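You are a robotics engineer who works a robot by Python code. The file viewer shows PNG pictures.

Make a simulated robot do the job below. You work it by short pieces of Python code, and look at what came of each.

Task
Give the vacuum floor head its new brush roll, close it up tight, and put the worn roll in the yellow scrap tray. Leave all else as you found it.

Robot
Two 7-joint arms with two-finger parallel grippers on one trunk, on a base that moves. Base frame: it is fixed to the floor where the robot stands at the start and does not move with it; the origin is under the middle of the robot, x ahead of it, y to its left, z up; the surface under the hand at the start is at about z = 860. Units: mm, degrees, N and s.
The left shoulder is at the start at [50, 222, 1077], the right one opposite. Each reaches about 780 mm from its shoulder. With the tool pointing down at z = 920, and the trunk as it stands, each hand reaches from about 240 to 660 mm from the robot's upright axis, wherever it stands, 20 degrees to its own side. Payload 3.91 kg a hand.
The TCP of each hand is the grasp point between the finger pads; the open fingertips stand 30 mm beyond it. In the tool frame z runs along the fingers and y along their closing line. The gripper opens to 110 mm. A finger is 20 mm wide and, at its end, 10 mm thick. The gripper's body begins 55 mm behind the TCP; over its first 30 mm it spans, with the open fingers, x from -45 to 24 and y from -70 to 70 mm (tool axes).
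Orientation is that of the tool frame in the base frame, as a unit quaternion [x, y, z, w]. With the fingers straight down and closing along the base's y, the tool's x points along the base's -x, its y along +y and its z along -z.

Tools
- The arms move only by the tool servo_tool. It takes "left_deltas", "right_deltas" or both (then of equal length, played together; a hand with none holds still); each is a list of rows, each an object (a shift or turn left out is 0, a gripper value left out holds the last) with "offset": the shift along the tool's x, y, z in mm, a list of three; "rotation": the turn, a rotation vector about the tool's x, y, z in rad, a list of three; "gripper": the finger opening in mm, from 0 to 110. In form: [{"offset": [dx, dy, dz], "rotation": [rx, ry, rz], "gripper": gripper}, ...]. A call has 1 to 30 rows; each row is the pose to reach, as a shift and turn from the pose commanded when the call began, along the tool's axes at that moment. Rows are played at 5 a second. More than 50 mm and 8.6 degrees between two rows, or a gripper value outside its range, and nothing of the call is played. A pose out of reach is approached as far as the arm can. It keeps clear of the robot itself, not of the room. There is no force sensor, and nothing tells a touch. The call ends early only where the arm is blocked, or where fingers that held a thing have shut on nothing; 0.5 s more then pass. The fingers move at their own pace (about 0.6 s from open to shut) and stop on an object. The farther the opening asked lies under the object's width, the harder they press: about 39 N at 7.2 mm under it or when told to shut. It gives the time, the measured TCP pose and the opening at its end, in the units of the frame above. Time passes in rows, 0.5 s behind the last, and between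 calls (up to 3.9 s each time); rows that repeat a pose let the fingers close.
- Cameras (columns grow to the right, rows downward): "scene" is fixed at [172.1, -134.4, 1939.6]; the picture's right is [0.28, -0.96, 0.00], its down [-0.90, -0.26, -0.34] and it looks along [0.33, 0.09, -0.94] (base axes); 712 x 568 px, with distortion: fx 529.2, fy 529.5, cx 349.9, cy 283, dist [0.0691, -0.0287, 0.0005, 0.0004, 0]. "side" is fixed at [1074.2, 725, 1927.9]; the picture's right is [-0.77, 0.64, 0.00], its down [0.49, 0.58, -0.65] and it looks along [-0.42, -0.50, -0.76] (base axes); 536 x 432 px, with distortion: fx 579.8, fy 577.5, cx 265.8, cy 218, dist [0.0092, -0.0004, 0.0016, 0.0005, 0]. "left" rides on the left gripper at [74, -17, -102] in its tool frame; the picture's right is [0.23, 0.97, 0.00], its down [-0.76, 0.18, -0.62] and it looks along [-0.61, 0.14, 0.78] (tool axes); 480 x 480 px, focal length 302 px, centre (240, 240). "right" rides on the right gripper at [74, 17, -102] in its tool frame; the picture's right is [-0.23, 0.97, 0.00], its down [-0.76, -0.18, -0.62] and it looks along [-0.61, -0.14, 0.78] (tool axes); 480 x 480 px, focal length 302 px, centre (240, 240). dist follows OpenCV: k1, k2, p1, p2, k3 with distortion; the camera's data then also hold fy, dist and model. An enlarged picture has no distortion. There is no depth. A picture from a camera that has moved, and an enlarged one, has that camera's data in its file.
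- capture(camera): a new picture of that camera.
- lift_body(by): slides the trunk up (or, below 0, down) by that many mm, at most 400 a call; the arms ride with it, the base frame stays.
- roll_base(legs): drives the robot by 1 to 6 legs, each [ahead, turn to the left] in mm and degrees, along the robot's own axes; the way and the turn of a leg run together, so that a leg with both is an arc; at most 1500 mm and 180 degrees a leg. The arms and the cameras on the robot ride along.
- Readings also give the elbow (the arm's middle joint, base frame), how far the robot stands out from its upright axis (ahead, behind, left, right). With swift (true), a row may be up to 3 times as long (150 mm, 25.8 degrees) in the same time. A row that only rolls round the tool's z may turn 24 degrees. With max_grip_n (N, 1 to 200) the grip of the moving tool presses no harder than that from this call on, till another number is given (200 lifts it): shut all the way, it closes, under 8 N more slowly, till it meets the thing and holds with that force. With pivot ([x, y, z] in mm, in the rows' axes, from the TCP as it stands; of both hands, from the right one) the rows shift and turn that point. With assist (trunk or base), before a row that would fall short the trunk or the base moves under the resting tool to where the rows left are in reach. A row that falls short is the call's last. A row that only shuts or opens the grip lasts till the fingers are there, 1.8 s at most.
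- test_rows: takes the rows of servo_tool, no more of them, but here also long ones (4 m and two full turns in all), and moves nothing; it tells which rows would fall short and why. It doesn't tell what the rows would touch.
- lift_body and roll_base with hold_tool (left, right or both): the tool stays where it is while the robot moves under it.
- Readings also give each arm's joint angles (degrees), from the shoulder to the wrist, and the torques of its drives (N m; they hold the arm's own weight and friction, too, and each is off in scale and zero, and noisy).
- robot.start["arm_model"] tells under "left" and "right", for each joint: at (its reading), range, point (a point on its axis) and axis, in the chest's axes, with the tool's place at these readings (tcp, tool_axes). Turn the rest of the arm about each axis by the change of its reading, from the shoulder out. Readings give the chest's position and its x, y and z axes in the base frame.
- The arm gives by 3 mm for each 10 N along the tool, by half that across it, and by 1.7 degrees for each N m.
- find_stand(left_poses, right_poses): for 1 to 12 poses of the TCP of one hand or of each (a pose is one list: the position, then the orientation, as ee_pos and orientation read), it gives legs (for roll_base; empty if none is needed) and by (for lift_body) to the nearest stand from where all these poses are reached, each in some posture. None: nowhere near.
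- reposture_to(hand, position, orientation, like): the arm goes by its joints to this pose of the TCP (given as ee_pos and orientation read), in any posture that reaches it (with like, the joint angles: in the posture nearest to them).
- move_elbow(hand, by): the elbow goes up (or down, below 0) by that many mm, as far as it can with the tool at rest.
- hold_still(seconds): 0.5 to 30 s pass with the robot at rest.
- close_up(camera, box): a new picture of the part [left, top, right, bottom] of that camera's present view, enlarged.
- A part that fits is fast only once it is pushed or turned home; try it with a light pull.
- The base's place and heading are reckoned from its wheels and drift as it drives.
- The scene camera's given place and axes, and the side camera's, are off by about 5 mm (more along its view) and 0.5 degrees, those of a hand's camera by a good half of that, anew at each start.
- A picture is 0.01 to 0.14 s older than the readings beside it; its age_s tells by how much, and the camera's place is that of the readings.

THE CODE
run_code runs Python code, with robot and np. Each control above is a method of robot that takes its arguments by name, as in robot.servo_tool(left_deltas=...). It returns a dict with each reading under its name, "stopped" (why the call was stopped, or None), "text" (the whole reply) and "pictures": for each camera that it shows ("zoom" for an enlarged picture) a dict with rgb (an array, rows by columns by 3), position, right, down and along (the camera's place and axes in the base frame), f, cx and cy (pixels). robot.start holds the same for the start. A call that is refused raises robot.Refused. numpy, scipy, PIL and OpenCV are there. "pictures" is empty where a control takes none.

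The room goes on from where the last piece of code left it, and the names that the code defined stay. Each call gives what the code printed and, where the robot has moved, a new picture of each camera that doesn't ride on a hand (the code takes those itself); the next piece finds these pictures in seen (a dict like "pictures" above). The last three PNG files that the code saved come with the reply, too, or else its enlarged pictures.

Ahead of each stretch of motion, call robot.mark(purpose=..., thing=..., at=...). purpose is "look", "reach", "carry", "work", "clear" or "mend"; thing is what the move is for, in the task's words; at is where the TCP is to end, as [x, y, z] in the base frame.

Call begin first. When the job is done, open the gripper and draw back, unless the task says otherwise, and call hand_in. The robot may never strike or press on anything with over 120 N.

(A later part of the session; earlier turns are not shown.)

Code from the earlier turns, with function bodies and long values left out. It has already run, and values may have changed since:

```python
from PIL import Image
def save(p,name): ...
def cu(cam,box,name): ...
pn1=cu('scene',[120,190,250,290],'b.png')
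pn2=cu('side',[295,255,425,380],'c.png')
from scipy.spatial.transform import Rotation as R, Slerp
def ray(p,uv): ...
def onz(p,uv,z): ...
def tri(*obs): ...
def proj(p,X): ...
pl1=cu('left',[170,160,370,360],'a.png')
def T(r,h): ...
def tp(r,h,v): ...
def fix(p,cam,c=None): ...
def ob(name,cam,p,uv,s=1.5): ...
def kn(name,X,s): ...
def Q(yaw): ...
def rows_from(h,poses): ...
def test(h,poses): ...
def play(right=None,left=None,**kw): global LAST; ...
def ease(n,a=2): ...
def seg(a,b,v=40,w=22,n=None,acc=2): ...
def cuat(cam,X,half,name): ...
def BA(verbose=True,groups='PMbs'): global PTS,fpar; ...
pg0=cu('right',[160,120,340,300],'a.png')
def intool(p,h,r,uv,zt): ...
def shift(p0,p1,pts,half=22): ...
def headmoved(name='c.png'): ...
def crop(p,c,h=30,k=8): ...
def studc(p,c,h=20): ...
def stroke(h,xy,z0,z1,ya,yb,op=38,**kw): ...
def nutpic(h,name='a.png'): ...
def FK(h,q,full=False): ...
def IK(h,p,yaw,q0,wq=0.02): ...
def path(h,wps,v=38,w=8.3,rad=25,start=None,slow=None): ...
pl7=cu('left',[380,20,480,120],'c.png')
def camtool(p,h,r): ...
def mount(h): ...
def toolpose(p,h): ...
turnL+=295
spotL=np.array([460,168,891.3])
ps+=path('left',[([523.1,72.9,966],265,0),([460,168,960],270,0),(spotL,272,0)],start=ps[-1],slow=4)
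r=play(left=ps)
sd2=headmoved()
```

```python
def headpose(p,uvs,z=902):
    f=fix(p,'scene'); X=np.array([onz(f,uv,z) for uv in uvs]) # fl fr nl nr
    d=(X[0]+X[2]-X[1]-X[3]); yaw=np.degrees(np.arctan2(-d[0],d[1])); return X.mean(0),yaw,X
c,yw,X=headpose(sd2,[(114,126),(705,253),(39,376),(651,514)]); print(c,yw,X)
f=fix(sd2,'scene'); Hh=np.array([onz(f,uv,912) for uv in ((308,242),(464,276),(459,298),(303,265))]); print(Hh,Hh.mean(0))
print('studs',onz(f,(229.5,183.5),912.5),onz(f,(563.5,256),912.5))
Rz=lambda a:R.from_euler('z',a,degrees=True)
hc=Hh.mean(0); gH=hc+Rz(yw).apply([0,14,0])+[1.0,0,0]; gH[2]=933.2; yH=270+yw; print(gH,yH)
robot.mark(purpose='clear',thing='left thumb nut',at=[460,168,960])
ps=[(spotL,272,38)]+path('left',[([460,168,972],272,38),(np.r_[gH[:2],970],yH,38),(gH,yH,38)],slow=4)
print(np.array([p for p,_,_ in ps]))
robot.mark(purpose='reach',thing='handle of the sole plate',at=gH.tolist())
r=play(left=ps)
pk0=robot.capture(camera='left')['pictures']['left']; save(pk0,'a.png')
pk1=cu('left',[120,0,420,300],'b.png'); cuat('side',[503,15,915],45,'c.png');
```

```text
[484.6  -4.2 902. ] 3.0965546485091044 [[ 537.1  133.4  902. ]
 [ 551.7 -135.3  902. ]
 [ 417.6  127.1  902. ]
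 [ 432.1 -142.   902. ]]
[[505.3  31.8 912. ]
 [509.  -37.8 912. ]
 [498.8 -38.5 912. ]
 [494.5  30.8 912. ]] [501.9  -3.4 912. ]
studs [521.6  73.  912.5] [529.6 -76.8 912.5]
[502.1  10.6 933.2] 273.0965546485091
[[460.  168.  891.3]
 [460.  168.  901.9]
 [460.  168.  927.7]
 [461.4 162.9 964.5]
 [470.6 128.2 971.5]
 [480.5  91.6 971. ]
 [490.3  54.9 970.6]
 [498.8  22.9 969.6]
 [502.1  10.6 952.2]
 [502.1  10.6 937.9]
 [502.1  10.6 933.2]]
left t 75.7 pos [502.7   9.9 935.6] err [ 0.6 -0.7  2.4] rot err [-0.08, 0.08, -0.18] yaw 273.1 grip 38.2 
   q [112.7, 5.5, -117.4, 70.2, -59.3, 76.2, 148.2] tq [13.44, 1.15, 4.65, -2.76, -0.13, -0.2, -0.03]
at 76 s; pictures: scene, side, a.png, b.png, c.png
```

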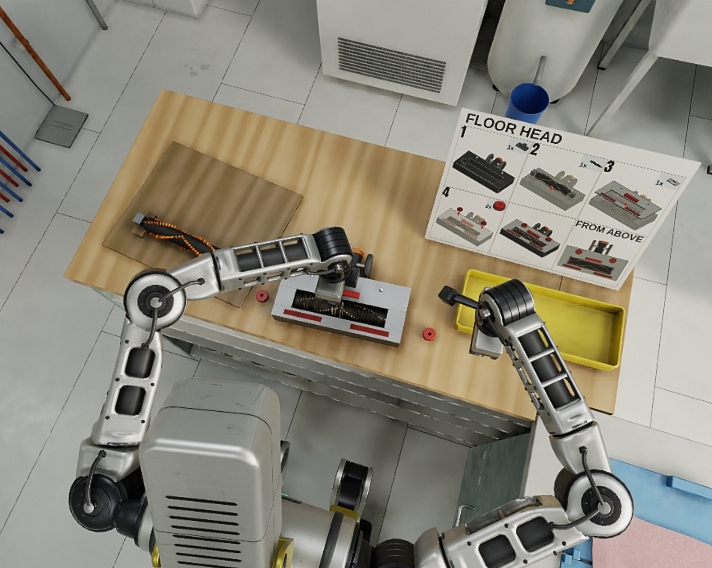

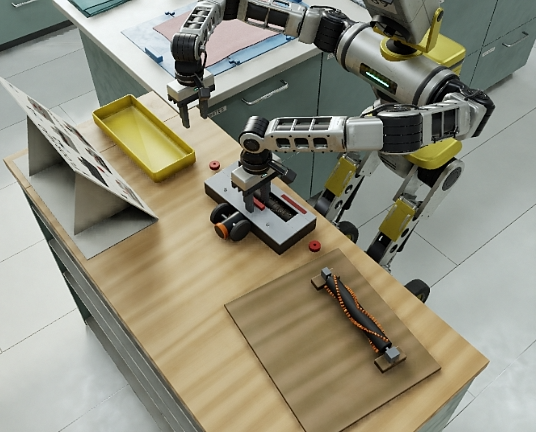

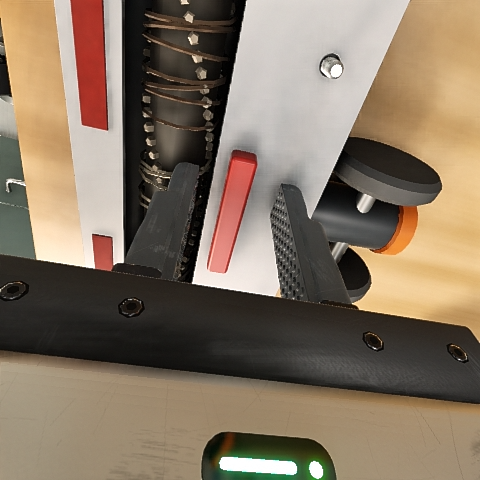

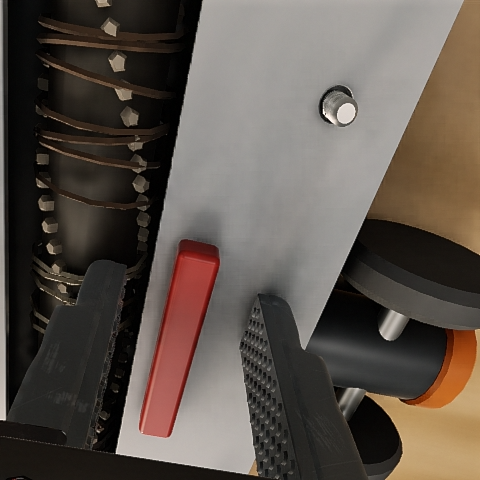

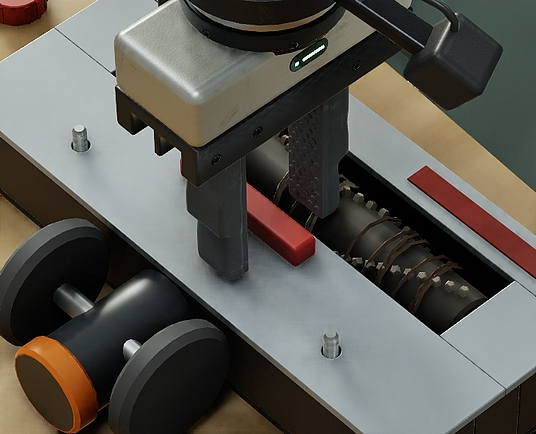

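```python
def intool(p,h,uv,zt):
    P,q=toolpose(p,h); o,d=ray(fix(p,h),uv); o=q.inv().apply(o-P); d=q.inv().apply(d); return o+d*(zt-o[2])/d[2]
print([intool(pk1,'left',uv,22) for uv in ((179,252),(219,260),(171,437),(140,432))], intool(pk1,'left',(346,113),21.5))
r=play(left=[(gH,yH,0)])
ref0=cu('left',[120,0,420,300],'a.png'); ref0z=cu('left',[290,25,370,105],'b.png'); ref0f=robot.capture(camera='left')['pictures']['left']
sref0=cu('side',[200,155,320,260],'d.png'); cref0=cu('scene',[265,235,410,355],'d.png')
robot.mark(purpose='carry',thing='sole plate to the board',at=[600,295,900])
r=play(left=[(gH+[0,0,z],yH,0) for z in (2,6,12,18,21)])
ref1=cu('left',[120,0,420,300],'a.png'); ref1z=cu('left',[290,25,370,105],'d.png');ref1f=robot.capture(camera='left')['pictures']['left']
save(ref0z,'d.png')
Image.fromarray(np.vstack([np.hstack([ref0['rgb'],ref1['rgb']]),np.hstack([ref0z['rgb'],ref1z['rgb']])])).save('a.png')
sref1=cu('side',[200,155,320,260],'b.png'); cref1=cu('scene',[265,235,410,355],'c.png')
```

```text
[array([21.8, -7.5, 22. ]), array([22. ,  3.5, 22. ]), array([-45.8,   4.3,  22. ]), array([-45.9,  -6.8,  22. ])] [62.3 22.  21.5]
left t 76.3 pos [502.7   9.9 935.2] err [ 0.6 -0.7  2. ] rot err [-0.08, 0.08, -0.18] yaw 273.1 grip 11.0 
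   q [112.7, 5.5, -117.4, 70.1, -59.2, 76.2, 148.2] tq [14.16, 1.17, 4.64, -2.57, -0.05, -0.01, -0.07]
left t 77.7 pos [502.    9.8 955.9] err [-0.1 -0.8  1.7] rot err [-0.08, 0.08, -0.18] yaw 273.1 grip 11.0 
   q [114.4, 5.6, -116.4, 69.6, -58.3, 78.4, 147.7] tq [16.17, 1.04, 5.7, -3.39, 0.02, 0.11, -0.11]
at 78 s; pictures: scene, side, a.png, b.png, c.png
```

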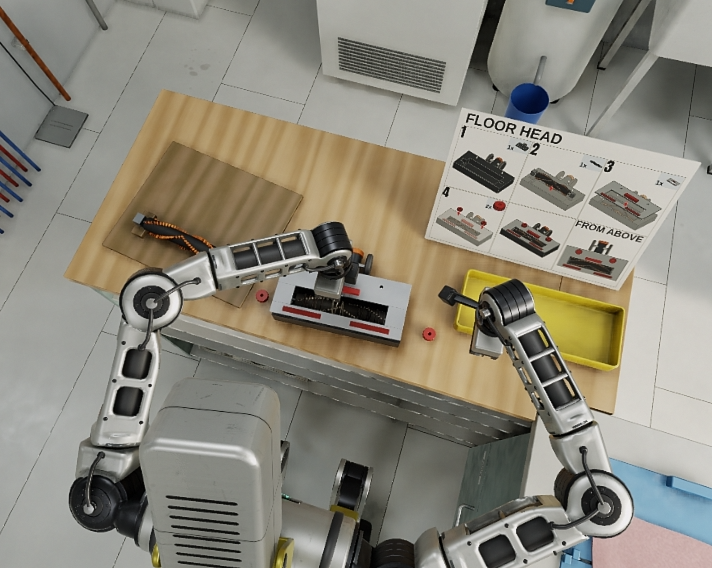

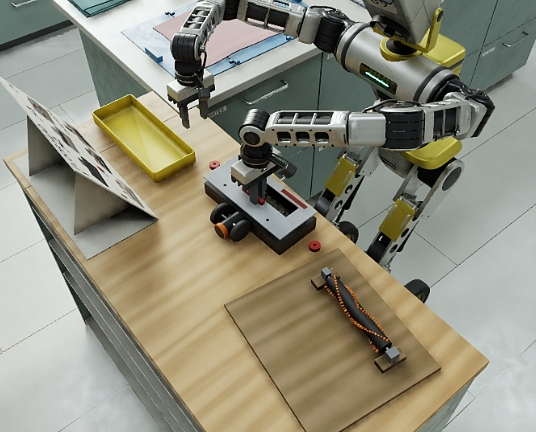

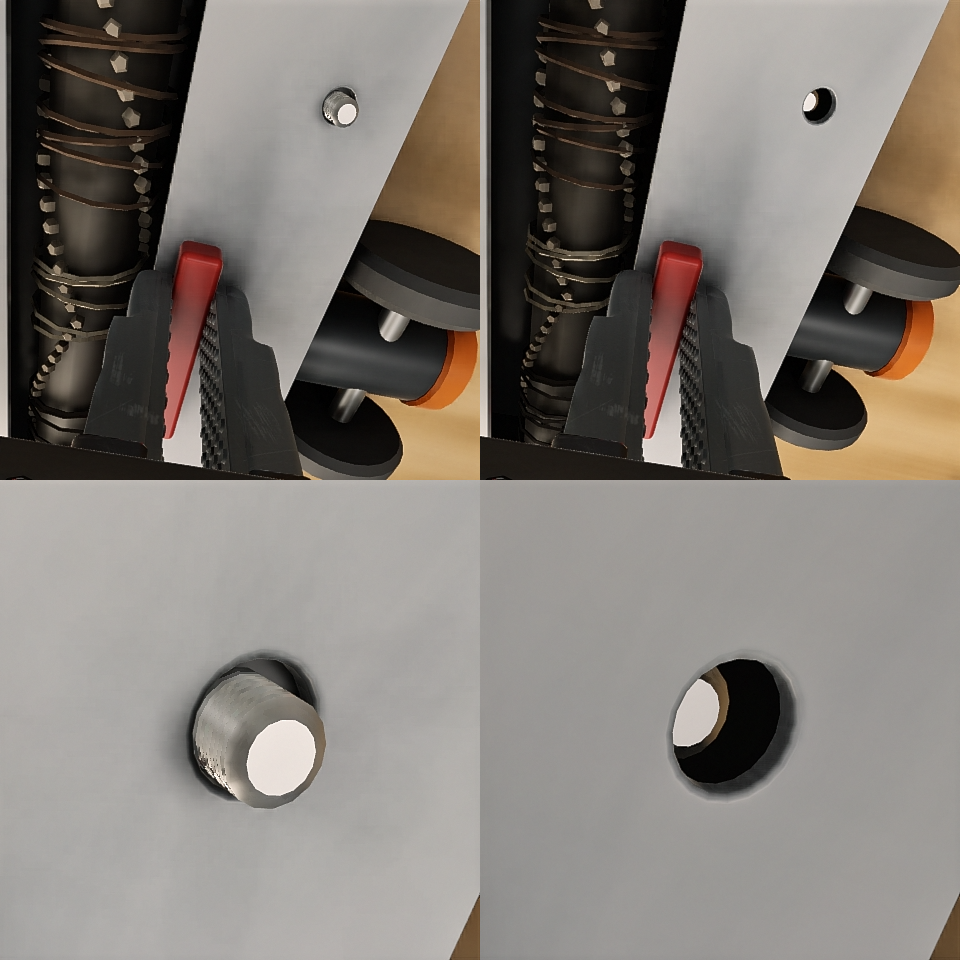

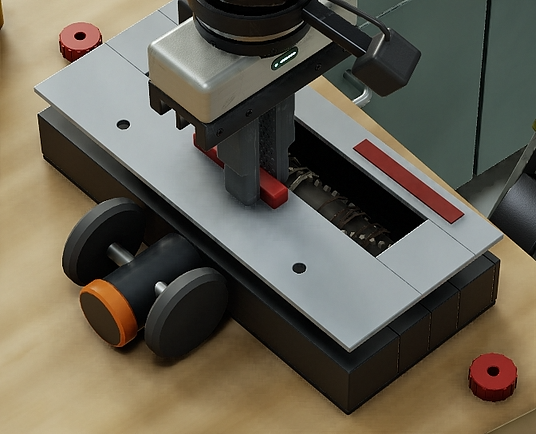

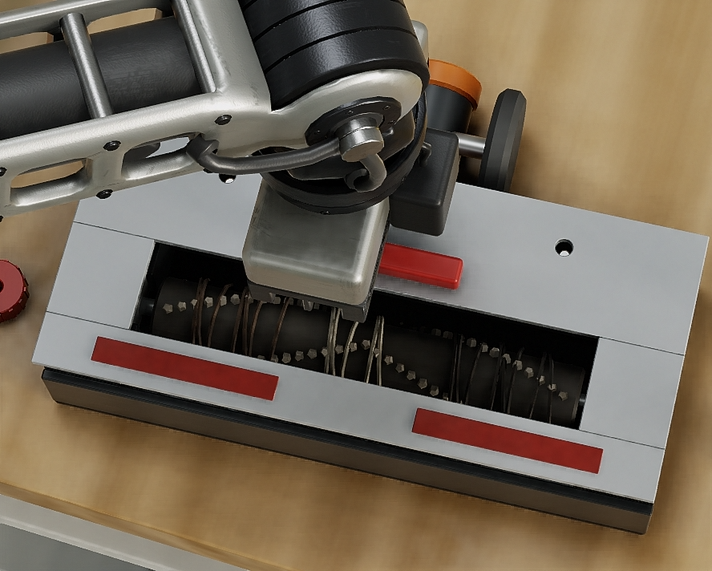

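```python
spotP=np.array([600,298,899.4]); yP=81
wp=[(gH+[0,0,45],yH-6,0),([600,298,978],yP+6,0),([600,298,960],yP,0)]
ps=path('left',wp,w=8.5,rad=20); print(len(ps)); test('left',ps[:-1]+[(spotP,yP,0)])
r=play(left=ps)
pk2=robot.capture(camera='left')['pictures']['left']; save(pk2,'a.png')
sb0=cu('scene',[265,235,410,355],'b.png'); sb1=cu('side',[200,155,320,260],'c.png')
```

```text
26
every row is in reach
left t 83.2 pos [600.8 298.2 959.5] err [ 0.8  0.2 -0.5] rot err [-0.24, 0.1, -0.08] yaw 81.0 grip 11.0 
   q [102.0, 28.2, -102.5, 42.2, -77.7, 93.3, -85.9] tq [17.73, -0.38, 4.83, -1.04, -0.1, -0.08, -0.04]
at 83 s; pictures: scene, side, a.png, b.png, c.png
```

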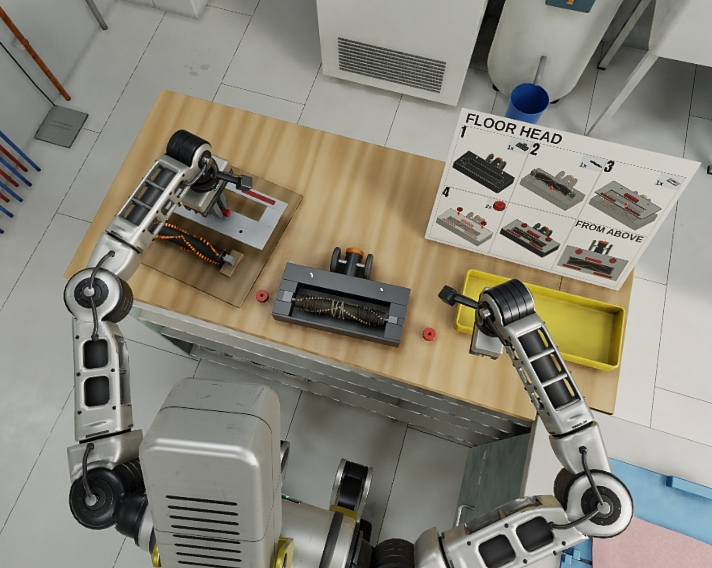

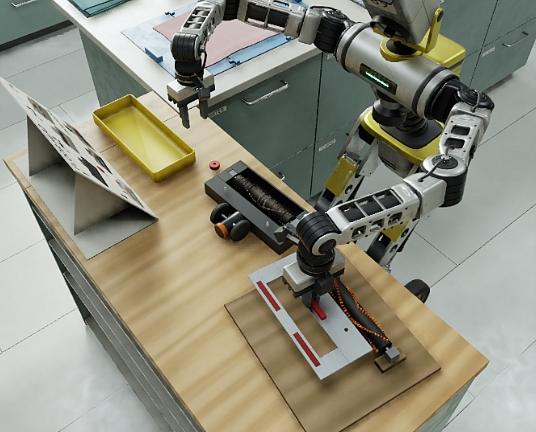

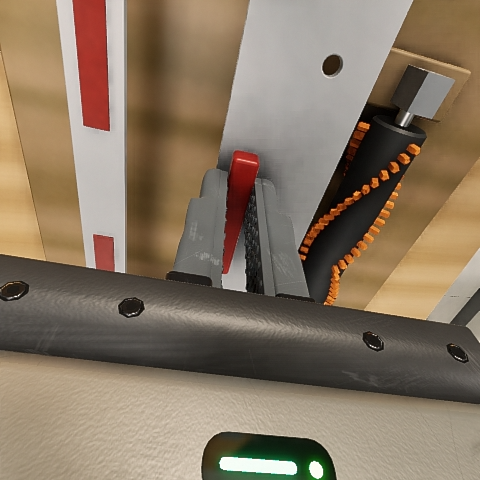

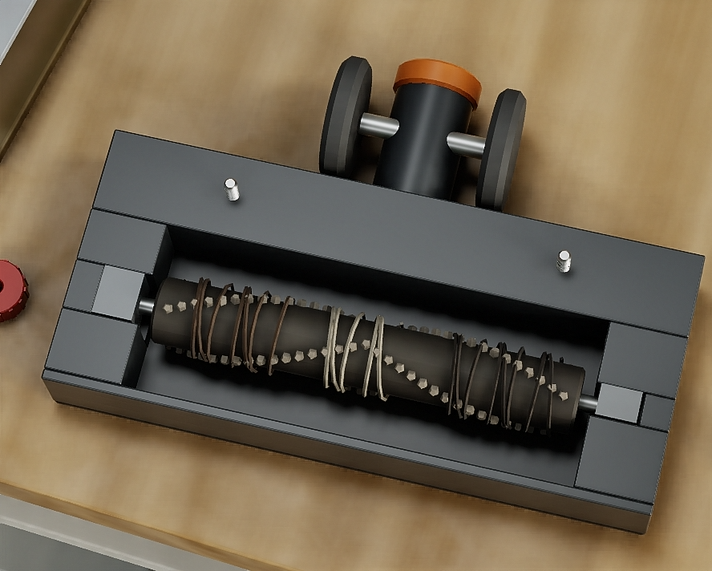

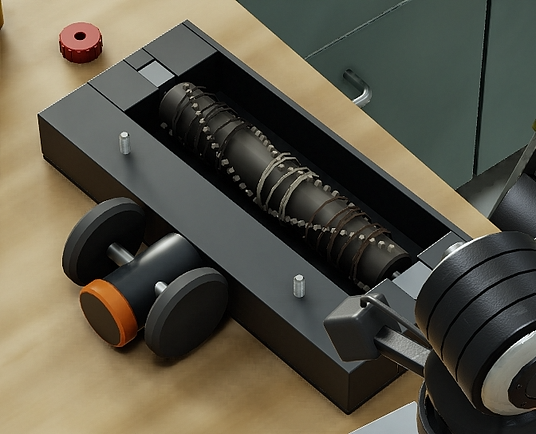

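```python
w1=cu('scene',[245,255,365,351],'a.png'); w2=cu('scene',[320,265,440,361],'b.png'); w3=cu('side',[200,150,290,222],'c.png')
f=fix(sb0,'scene')
c,yw,X=headpose(sb0,[(115,130),(704,256),(41,377),(651,516)],899); print(c,yw,X)
def loc(X): return Rz(-yw).apply(X-np.r_[c[:2],0])
print('cavity',[loc(onz(f,uv,899)) for uv in ((168,224),(610,320),(121,385),(574,486))])
print('big',[loc(onz(f,uv,897)) for uv in ((105,265),(146,274),(134,321),(92,312))])
print('small',[loc(onz(f,uv,897)) for uv in ((603,384),(644,393),(637,423),(596,414))])
print('studs',[loc(onz(f,uv,912.5)) for uv in ((230,183.5),(564.5,256))])
print(tri((f,(603,384)),(fix(sb1,'side'),(158,85))),tri((f,(644,393)),(fix(sb1,'side'),(138,71))),tri((f,(610,320)),(fix(sb1,'side'),(124,111))))
fk=fix(pk2,'left'); print([onz(fk,uv,904.5) for uv in ((431,72),(455,79),(433,118),(409,111))],[PTS[n] for n in('s3','s4','s1','s2')])
```

```text
[484.5  -4.4 899. ] 3.0635643223934172 [[ 536.5  133.1  899. ]
 [ 551.3 -135.2  899. ]
 [ 418.1  126.9  899. ]
 [ 432.  -142.3  899. ]]
cavity [array([ 21.3,  99.4, 899. ]), array([  21.6, -100.1,  899. ]), array([-54.9,  99.8, 899. ]), array([ -54.4, -100.4,  899. ])]
big [array([ -2.9, 121.9, 897. ]), array([ -2.9, 103.1, 897. ]), array([-25. , 102.5, 897. ]), array([-25.2, 121.6, 897. ])]
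small [array([  -6.8, -103.1,  897. ]), array([  -6.8, -121.2,  897. ]), array([ -20.6, -120.9,  897. ]), array([ -20.7, -103. ,  897. ])]
studs [array([ 41.3,  75.1, 912.5]), array([ 41.3, -75.1, 912.5])]
(array([ 482.2, -107.5,  899.1]), array([0.4, 0.4])) (array([ 483.6, -125.5,  898.1]), array([0.3, 0.3])) (array([ 511.2, -103.1,  899.2]), array([0.2, 0.2]))
[array([515. , 243.7, 904.5]), array([502.5, 245.7, 904.5]), array([504.6, 263.4, 904.5]), array([518.1, 261. , 904.5])] [array([514.5, 244.5, 904.6]), array([500.5, 246.8, 904.6]), array([503.3, 263.7, 904.5]), array([517.2, 261.5, 904.5])]
at 83 s; pictures: a.png, b.png, c.png
```

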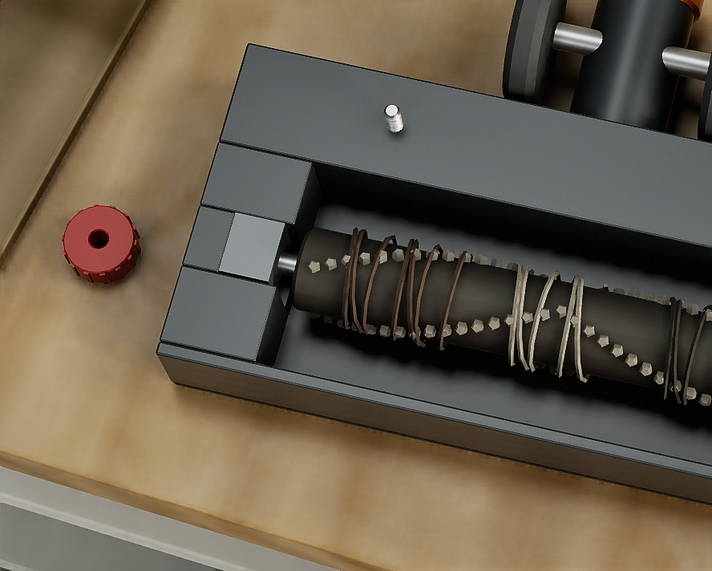

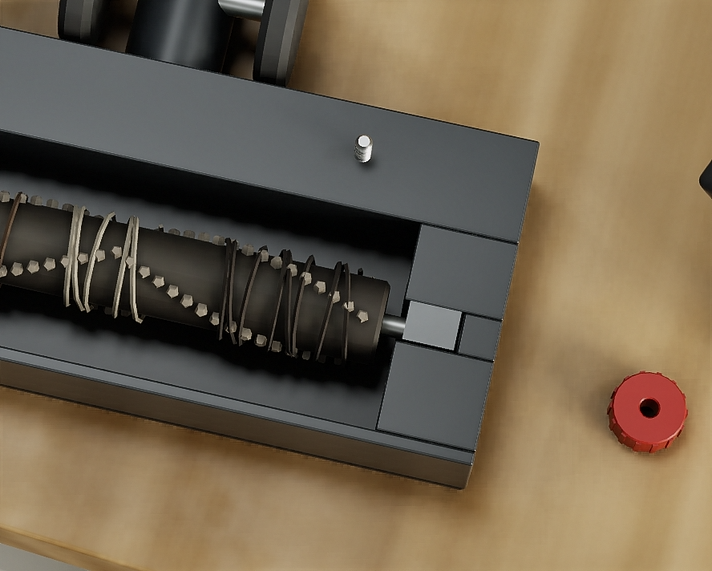

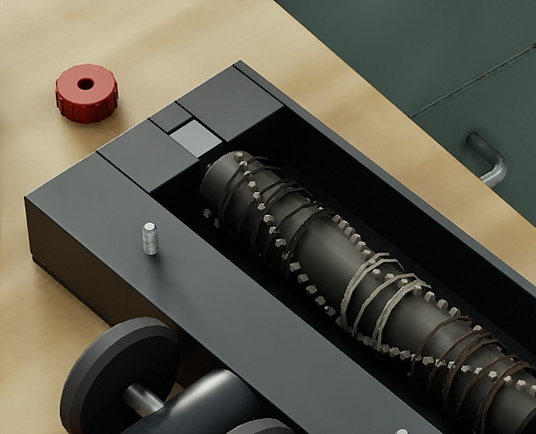

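```python
def intoolx(p,h,uv,xt):
    P,q=toolpose(p,h); o,d=ray(fix(p,h),uv); o=q.inv().apply(o-P); d=q.inv().apply(d); return o+d*(xt-o[0])/d[0]
print([intoolx(pg0,'right',uv,9) for uv in ((279,145),(333,145),(352,215),(377,217),(397,290),(440,415))])
print([intoolx(pg0,'right',uv,9) for uv in ((143,177),(95,188),(76,268),(44,282),(0,430))])
f=fix(w2,'scene'); print(loc(onz(f,(385,282),890)),loc(onz(f,(368,356),882)),loc(onz(f,(393,326),886)))
a=fix(pn1,'scene');b=fix(pn2,'side')
print('shaft',tri((a,(562,382)),(b,(161,77)),(fix(pl1,'left'),(111,219)),(fk,(404,119))))
f7=fix(pl7,'left'); print([ (z,proj(f7,np.r_[PTS['s3'][:2],z])) for z in (904.5,882.5,880.5)])
```

```text
[array([ 9. , 13. , 33.7]), array([ 9. , 22.5, 29.3]), array([ 9. , 22.8,  5.1]), array([ 9. , 26.4,  3.1]), array([  9. ,  26.2, -15.6]), array([  9. ,  27. , -39.3])]
[array([  9. , -13. ,  32.3]), array([  9. , -22.5,  31.9]), array([  9. , -22.3,   5.3]), array([  9. , -27.4,   3. ]), array([  9. , -27.4, -30. ])]
[  0.2 -92.3 890. ] [-25.1 -92.  882. ] [-13.7 -98.3 886. ]
shaft (array([511.1, 267.7, 894.7]), array([2.2, 2.6, 1.2, 2.2]))
[(904.5, array([373.6, 364.4])), (882.5, array([298. , 332.3])), (880.5, array([291.6, 329.6]))]
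at 83 s; pictures: none, as the robot has not moved
```

```python
r=play(left=path('left',[(spotP,yP,0)],v=25,slow=4))
pk3=robot.capture(camera='left')['pictures']['left']; cuat('side',[610,310,880],80,'b.png')
nb=np.mean([PTS['b%d'%i] for i in (1,2,3,4)],0); ns=np.mean([PTS['s%d'%i] for i in (1,2,3,4)],0); cN=(nb+ns)/2; yN=np.degrees(np.arctan2(-(nb-ns)[0],(nb-ns)[1])); print(cN,yN,np.linalg.norm(nb-ns))
print(shift(pk2,pk3,[(332,65),(108,129),(243,153)],8))
save(pk3,'a.png')
```

```text
left t 84.7 pos [600.5 297.8 903.5] err [ 0.5 -0.2  4.1] rot err [0.0, 0.0, 0.08] yaw 81.0 grip 11.0 
   q [97.2, 29.1, -105.1, 44.5, -77.3, 86.5, -84.8] tq [14.2, -0.13, 3.62, -0.71, 0.06, -0.27, -0.04]
[526.4 364.8 904.5] -8.991317407475886 224.1023589912706
[[ 0.3 -0.2]
 [-0.1  0.1]
 [-0.1 -0.1]]
at 85 s; pictures: scene, side, b.png, a.png
```

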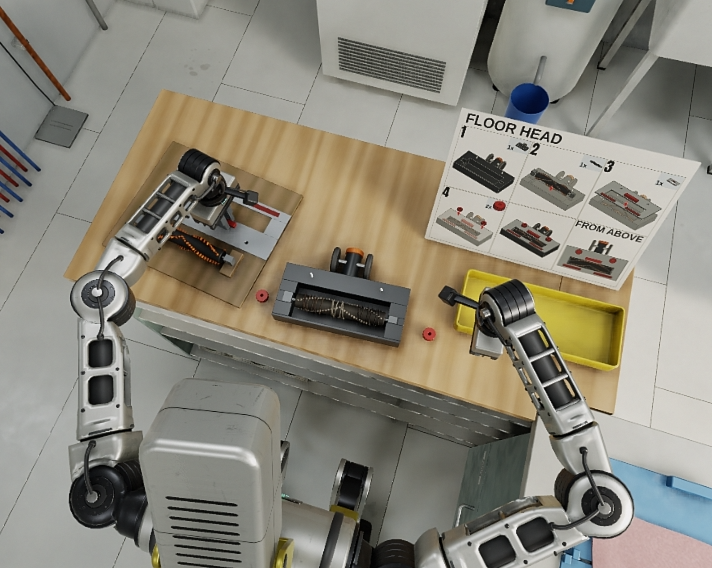

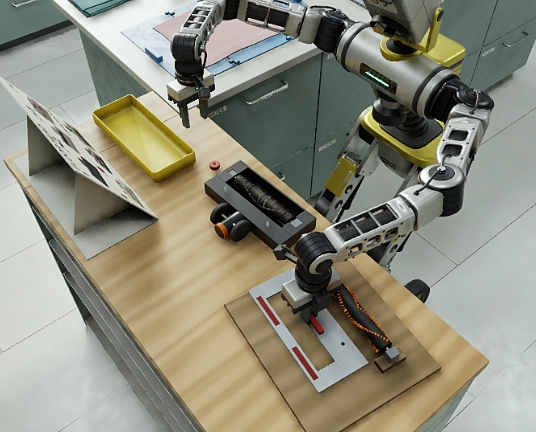

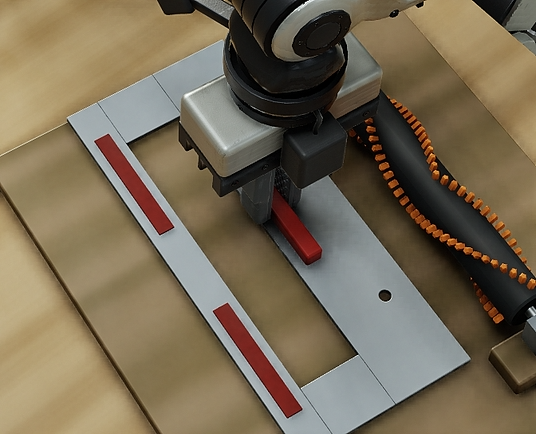

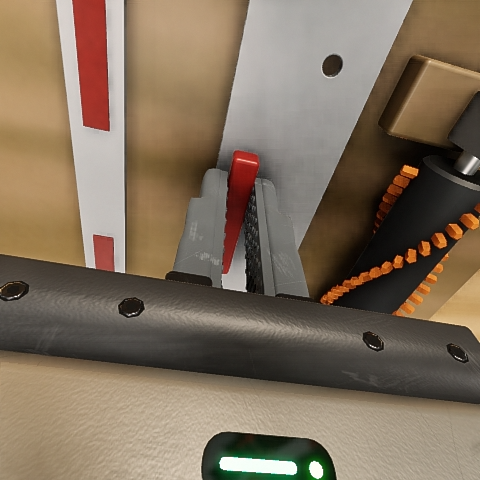

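```python
robot.mark(purpose='clear',thing='sole plate',at=[526.6,364.6,962])
ps=[(spotP+[0,0,1.5],yP,38)]+path('left',[([600,298,968],yP,60),([526.6,364.6,962],90+yN,60)],start=(spotP+[0,0,1.5],yP,38))
r=play(left=ps)
gW=np.r_[c[:2],0]+Rz(yw).apply([-14.5,0,909]); yW=-90+yw; print(gW)
robot.mark(purpose='reach',thing='worn brush roll',at=gW.tolist())
r=play(right=path('right',[(np.r_[gW[:2],975],yW,44),(np.r_[gW[:2],945],yW,44)],v=42,rad=30))
pw=robot.capture(camera='right')['pictures']['right']; save(pw,'a.png')
pv=robot.capture(camera='left')['pictures']['left']; save(pv,'b.png')
cuat('side',[470,0,900],60,'c.png');
```

```text
left t 86.8 pos [526.  364.2 961.6] err [-0.6 -0.4 -0.4] rot err [0.0, 0.0, 0.07] yaw 81.0 grip 60.2 
   q [107.3, 50.0, -104.5, 69.9, -79.3, 92.8, -80.3] tq [14.12, -2.6, 6.27, -1.42, 0.02, 0.12, -0.1]
[470.   -5.2 909. ]
right t 89.1 pos [470.   -4.8 946.4] err [0.  0.4 1.4] rot err [-0.16, -0.0, -0.15] yaw -86.9 grip 45.6 
   q [102.0, 11.4, -96.0, 79.2, -77.8, 88.9, -25.8] tq [14.6, 1.47, 5.19, 0.23, -0.05, 0.06, 0.04]
at 89 s; pictures: scene, side, a.png, b.png, c.png
```

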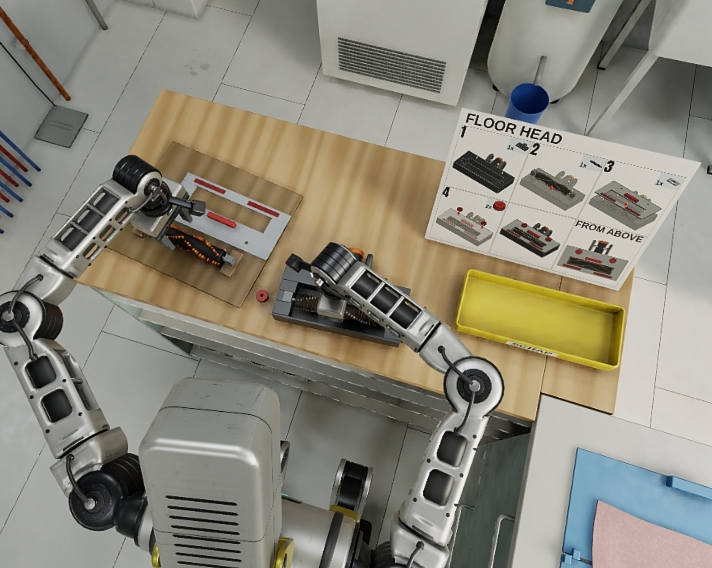

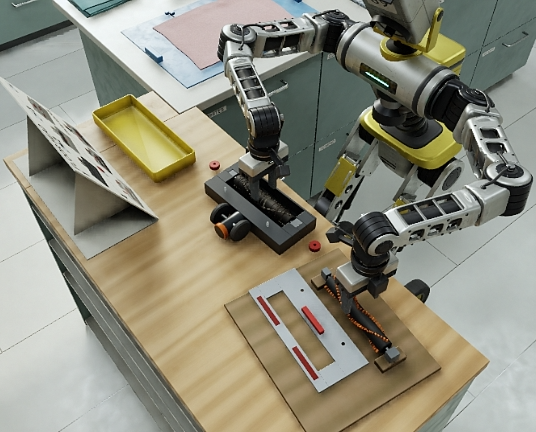

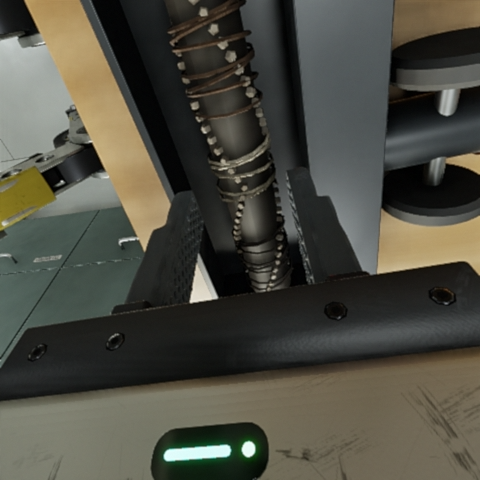

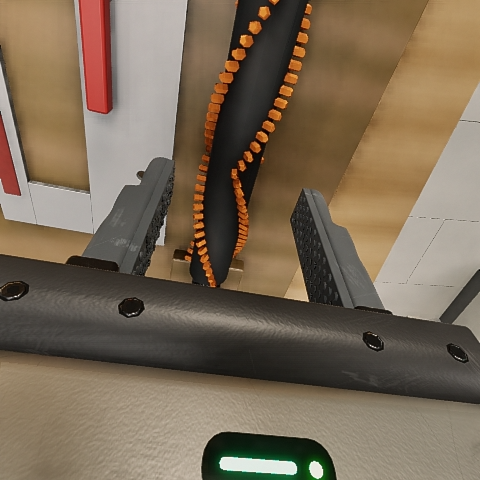

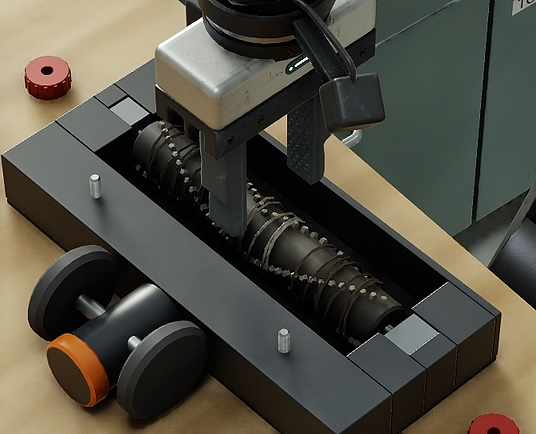

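```python
e=[intool(pw,'right',uv,47) for uv in ((293,2),(304,150))]; print(e,[intool(pw,'right',uv,58.5) for uv in ((168,2),(238,2))])
assert min(x[1] for x in e)>34.0
r=play(right=path('right',[(gW,yW,44)],v=16)+[(gW,yW,44),(gW,yW,0)])
pw1=robot.capture(camera='right')['pictures']['right']
if not r['stopped']:
    robot.mark(purpose='carry',thing='worn brush roll to the yellow scrap tray',at=[567,-400,905])
    r=play(right=[(gW+[0,0,z],yW,0) for z in (2,5,9,12)])
pw2=robot.capture(camera='right')['pictures']['right']; Image.fromarray(np.hstack([pw1['rgb'],pw2['rgb']])).save('a.png')
cu('side',[200,155,320,260],'b.png');
```

```text
[array([71.9, 36.5, 47. ]), array([11.2, 34.6, 47. ])] [array([ 83.6, -13.2,  58.5]), array([76.8, 15.5, 58.5])]
right t 91.2 pos [470.3  -7.2 910.4] err [ 0.3 -2.   1.4] rot err [-0.16, -0.0, -0.15] yaw -86.9 grip 35.9 
   q [98.7, 11.8, -98.0, 80.4, -80.6, 85.5, -25.2] tq [14.53, 0.85, 5.62, -0.18, 0.06, 0.13, 0.02]
right t 92.3 pos [469.8  -5.8 920.7] err [-0.2 -0.6 -0.3] rot err [-0.16, -0.0, -0.15] yaw -86.9 grip 35.9 
   q [99.8, 11.8, -97.2, 80.1, -79.7, 86.8, -25.4] tq [15.21, 0.79, 6.18, -0.87, 0.09, 0.19, -0.03]
at 92 s; pictures: scene, side, a.png, b.png
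```

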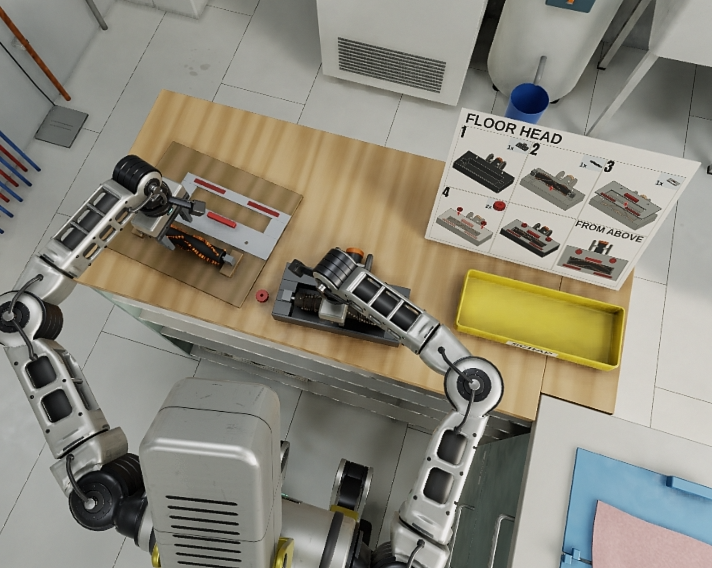

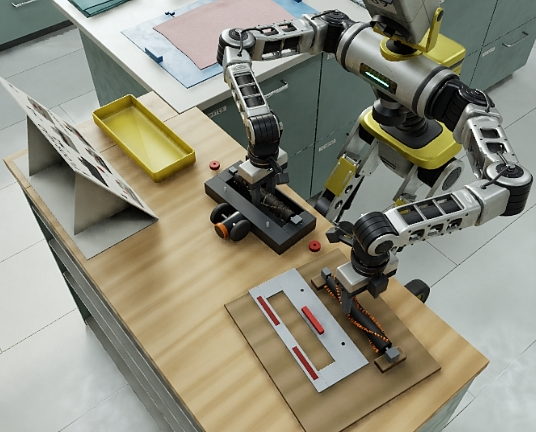

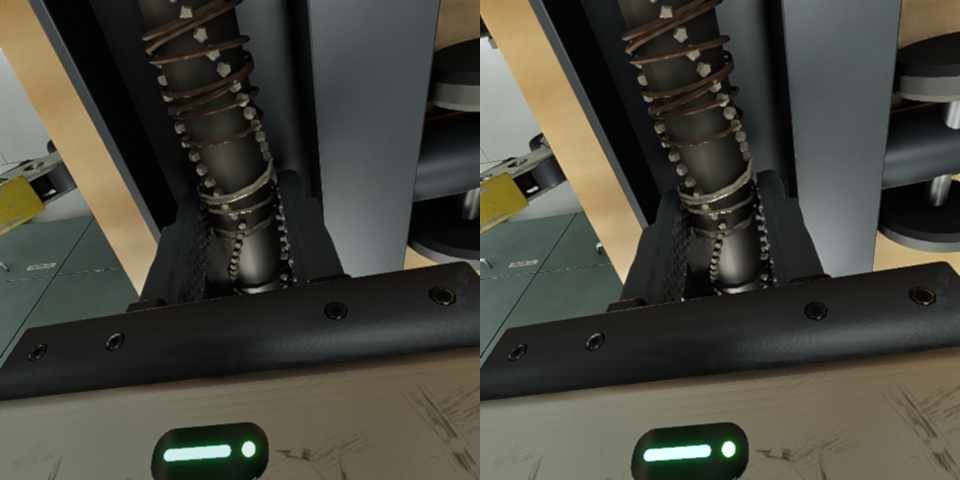

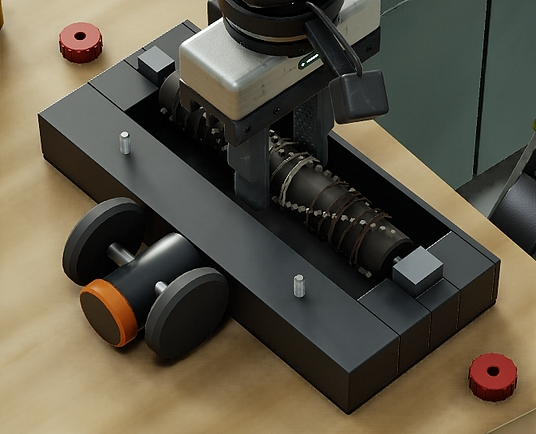

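```python
spotW=np.array([564,-400,902.5])
ps=[(gW+[0,0,19],yW,0),(gW+[0,0,30],yW,0)]
ps+=path('right',[(np.r_[gW[:2],982],yW,0),([564,-400,975],-89.5,0),(spotW,-89.5,0)],start=ps[-1],v=42,rad=28,slow=4)
r=play(right=ps)
save(robot.capture(camera='right')['pictures']['right'],'a.png'); cu('side',[80,85,210,190],'b.png')
sb2=cu('scene',[265,235,410,355],'c.png')
```

```text
right t 96.3 pos [ 564.8 -401.7  905.1] err [ 0.8 -1.7  2.6] rot err [-0.24, -0.08, 0.15] yaw -89.5 grip 35.9 
   q [96.6, 44.2, -100.3, 51.7, -82.9, 88.4, -83.6] tq [13.89, -0.18, 4.37, -0.59, 0.2, 0.12, -0.06]
at 96 s; pictures: scene, side, a.png, b.png, c.png
```

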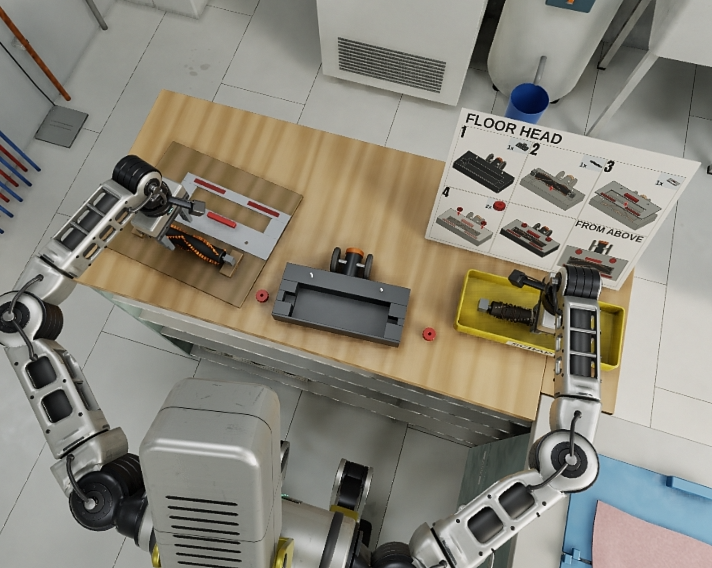

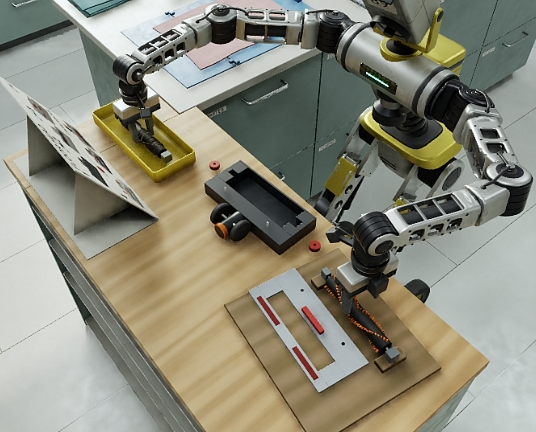

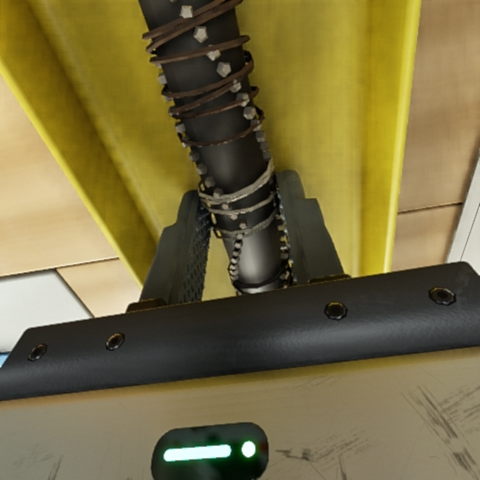

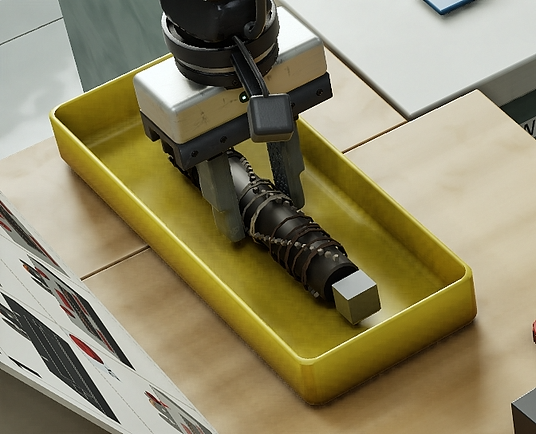

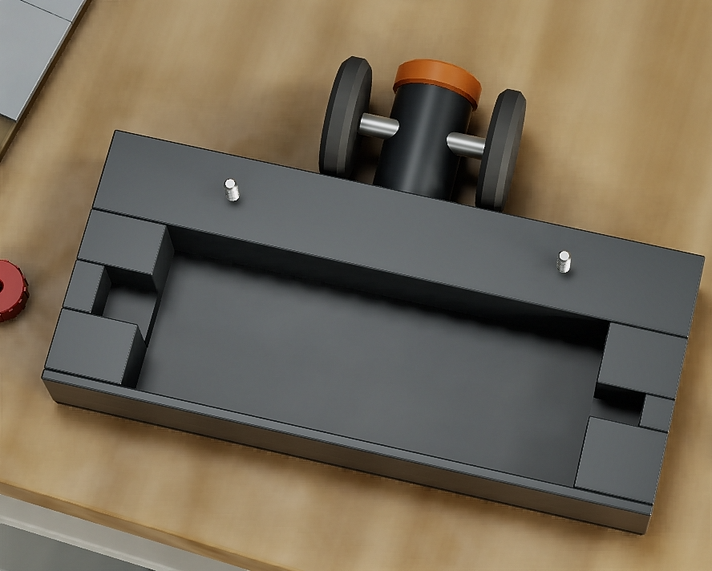

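```python
robot.mark(purpose='clear',thing='worn brush roll',at=[478,-222,1015])
ps=[(spotW,-89.5,56)]+path('right',[([562,-398,975],-84,56),([478,-222,1015],25,46)],rad=25)
r=play(right=ps)
gN=np.array([526.6,364.6,914.5]); yNg=90+yN
robot.mark(purpose='reach',thing='new brush roll',at=gN.tolist())
r=play(left=path('left',[(gN,yNg,60)],v=22)+[(gN,yNg,60),(gN,yNg,0)])
pv1=robot.capture(camera='left')['pictures']['left']; pw3=robot.capture(camera='right')['pictures']['right']; Image.fromarray(np.hstack([pv1['rgb'],pw3['rgb']])).save('a.png')
pn3=cu('side',[295,255,425,380],'b.png'); cu('scene',[445,250,640,390],'c.png');
```

```text
right t 100.7 pos [ 479.  -223.9 1015.1] err [ 1.  -1.9  0.1] rot err [-0.17, -0.27, -0.04] yaw 25.0 grip 45.8 
   q [106.8, 43.7, -89.9, 89.0, -78.2, 101.7, -158.3] tq [13.54, -1.16, 5.76, -0.39, 0.12, 0.24, 0.05]
left t 102.8 pos [526.8 364.5 913.9] err [ 0.2 -0.1 -0.6] rot err [0.0, 0.0, 0.07] yaw 81.0 grip 35.7 
   q [103.5, 50.7, -107.1, 71.5, -79.8, 86.6, -79.8] tq [14.19, -1.19, 6.26, -1.03, 0.03, 0.02, -0.08]
at 103 s; pictures: scene, side, a.png, b.png, c.png
```

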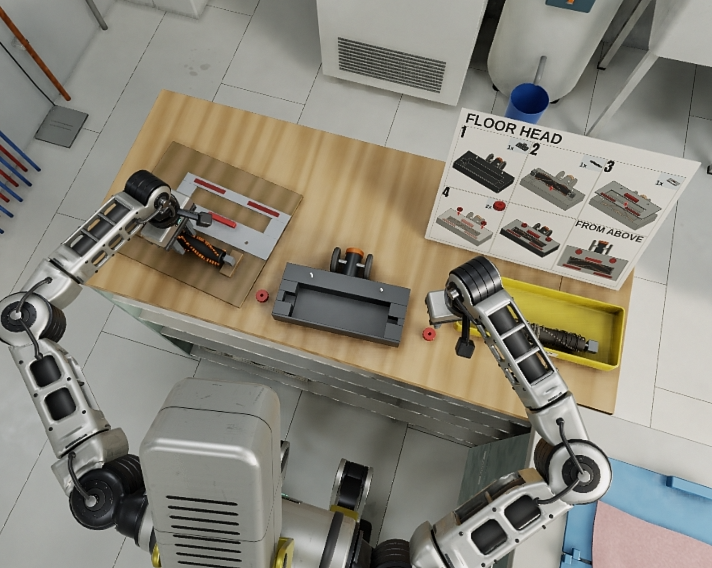

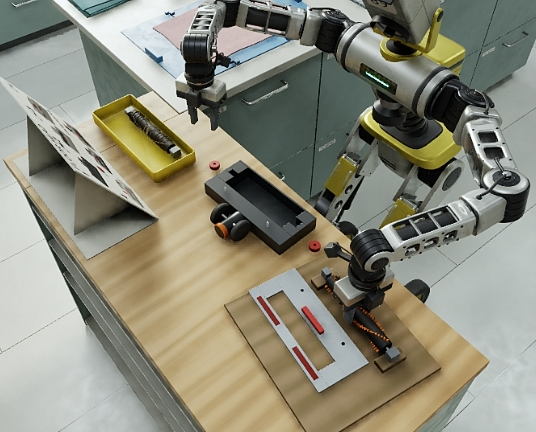

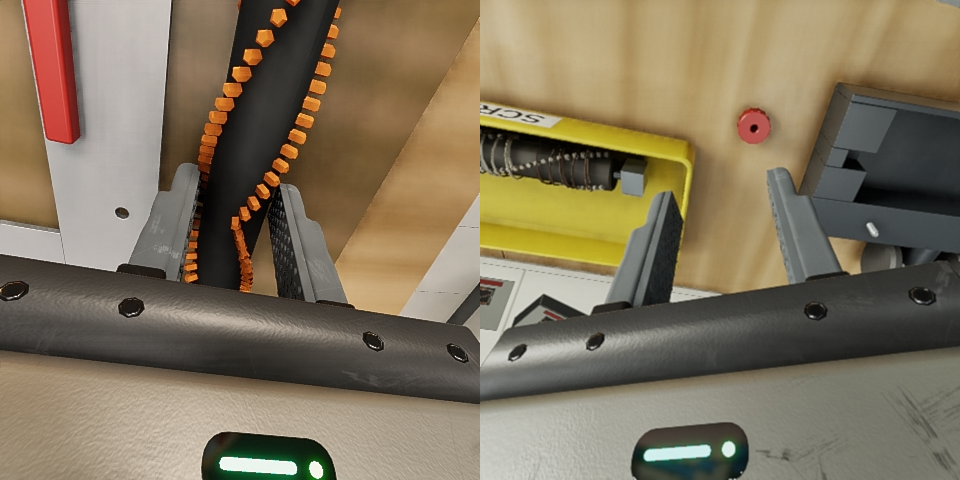

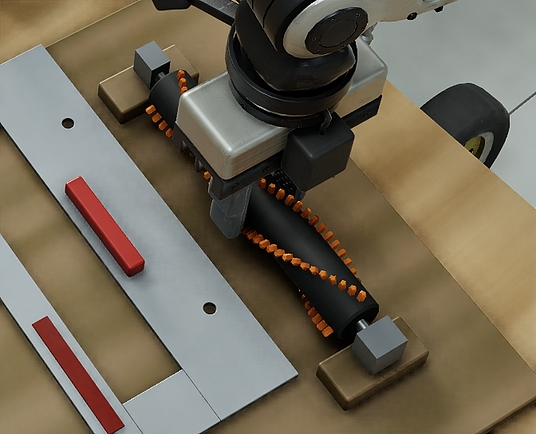

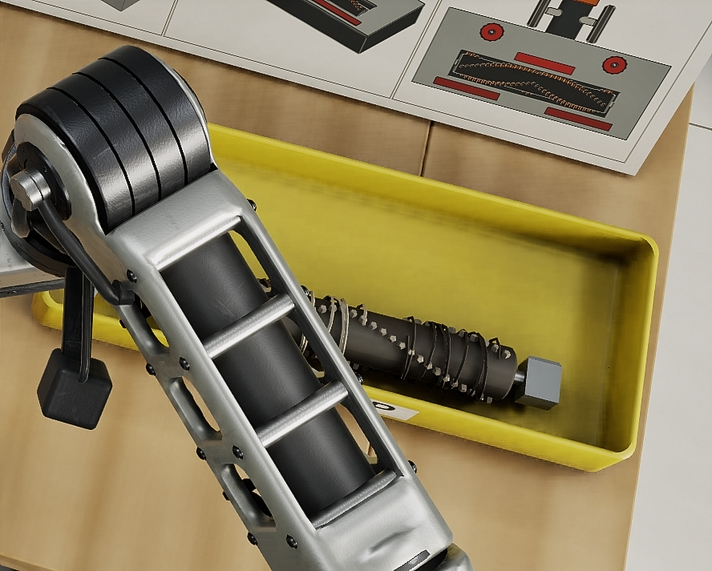

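```python
gI=np.r_[c[:2],0]+Rz(yw).apply([-14.3,0,908.5]); yI=90+yw
robot.mark(purpose='carry',thing='new brush roll into the floor head',at=gI.tolist())
ps=path('left',[(np.r_[gN[:2],975],yNg,0),(np.r_[gI[:2],978],yI,0),(np.r_[gI[:2],935],yI,0)],v=38,rad=24,slow=5)
r=play(left=ps)
w4=cu('scene',[245,255,365,351],'d.png'); w5=cu('scene',[320,265,440,361],'d.png'); w6=cu('side',[200,150,290,222],'d.png'); w7=cu('side',[245,185,335,257],'d.png')
w8=cu('right',[310,90,470,250],'c.png')
Image.fromarray(np.hstack([w4['rgb'],w5['rgb']])).save('a.png');Image.fromarray(np.hstack([w6['rgb'],w7['rgb']])).save('b.png'); save(w8,'c.png')
```

```text
left t 106.4 pos [469.2  -6.2 933.9] err [-1.  -1.1 -1.1] rot err [0.24, 0.25, -0.15] yaw 93.1 grip 35.7 
   q [105.7, 8.9, -103.3, 77.9, -72.3, 83.3, -20.9] tq [15.26, 1.42, 6.5, -1.75, -0.08, -0.02, -0.07]
at 106 s; pictures: scene, side, a.png, b.png, c.png
```

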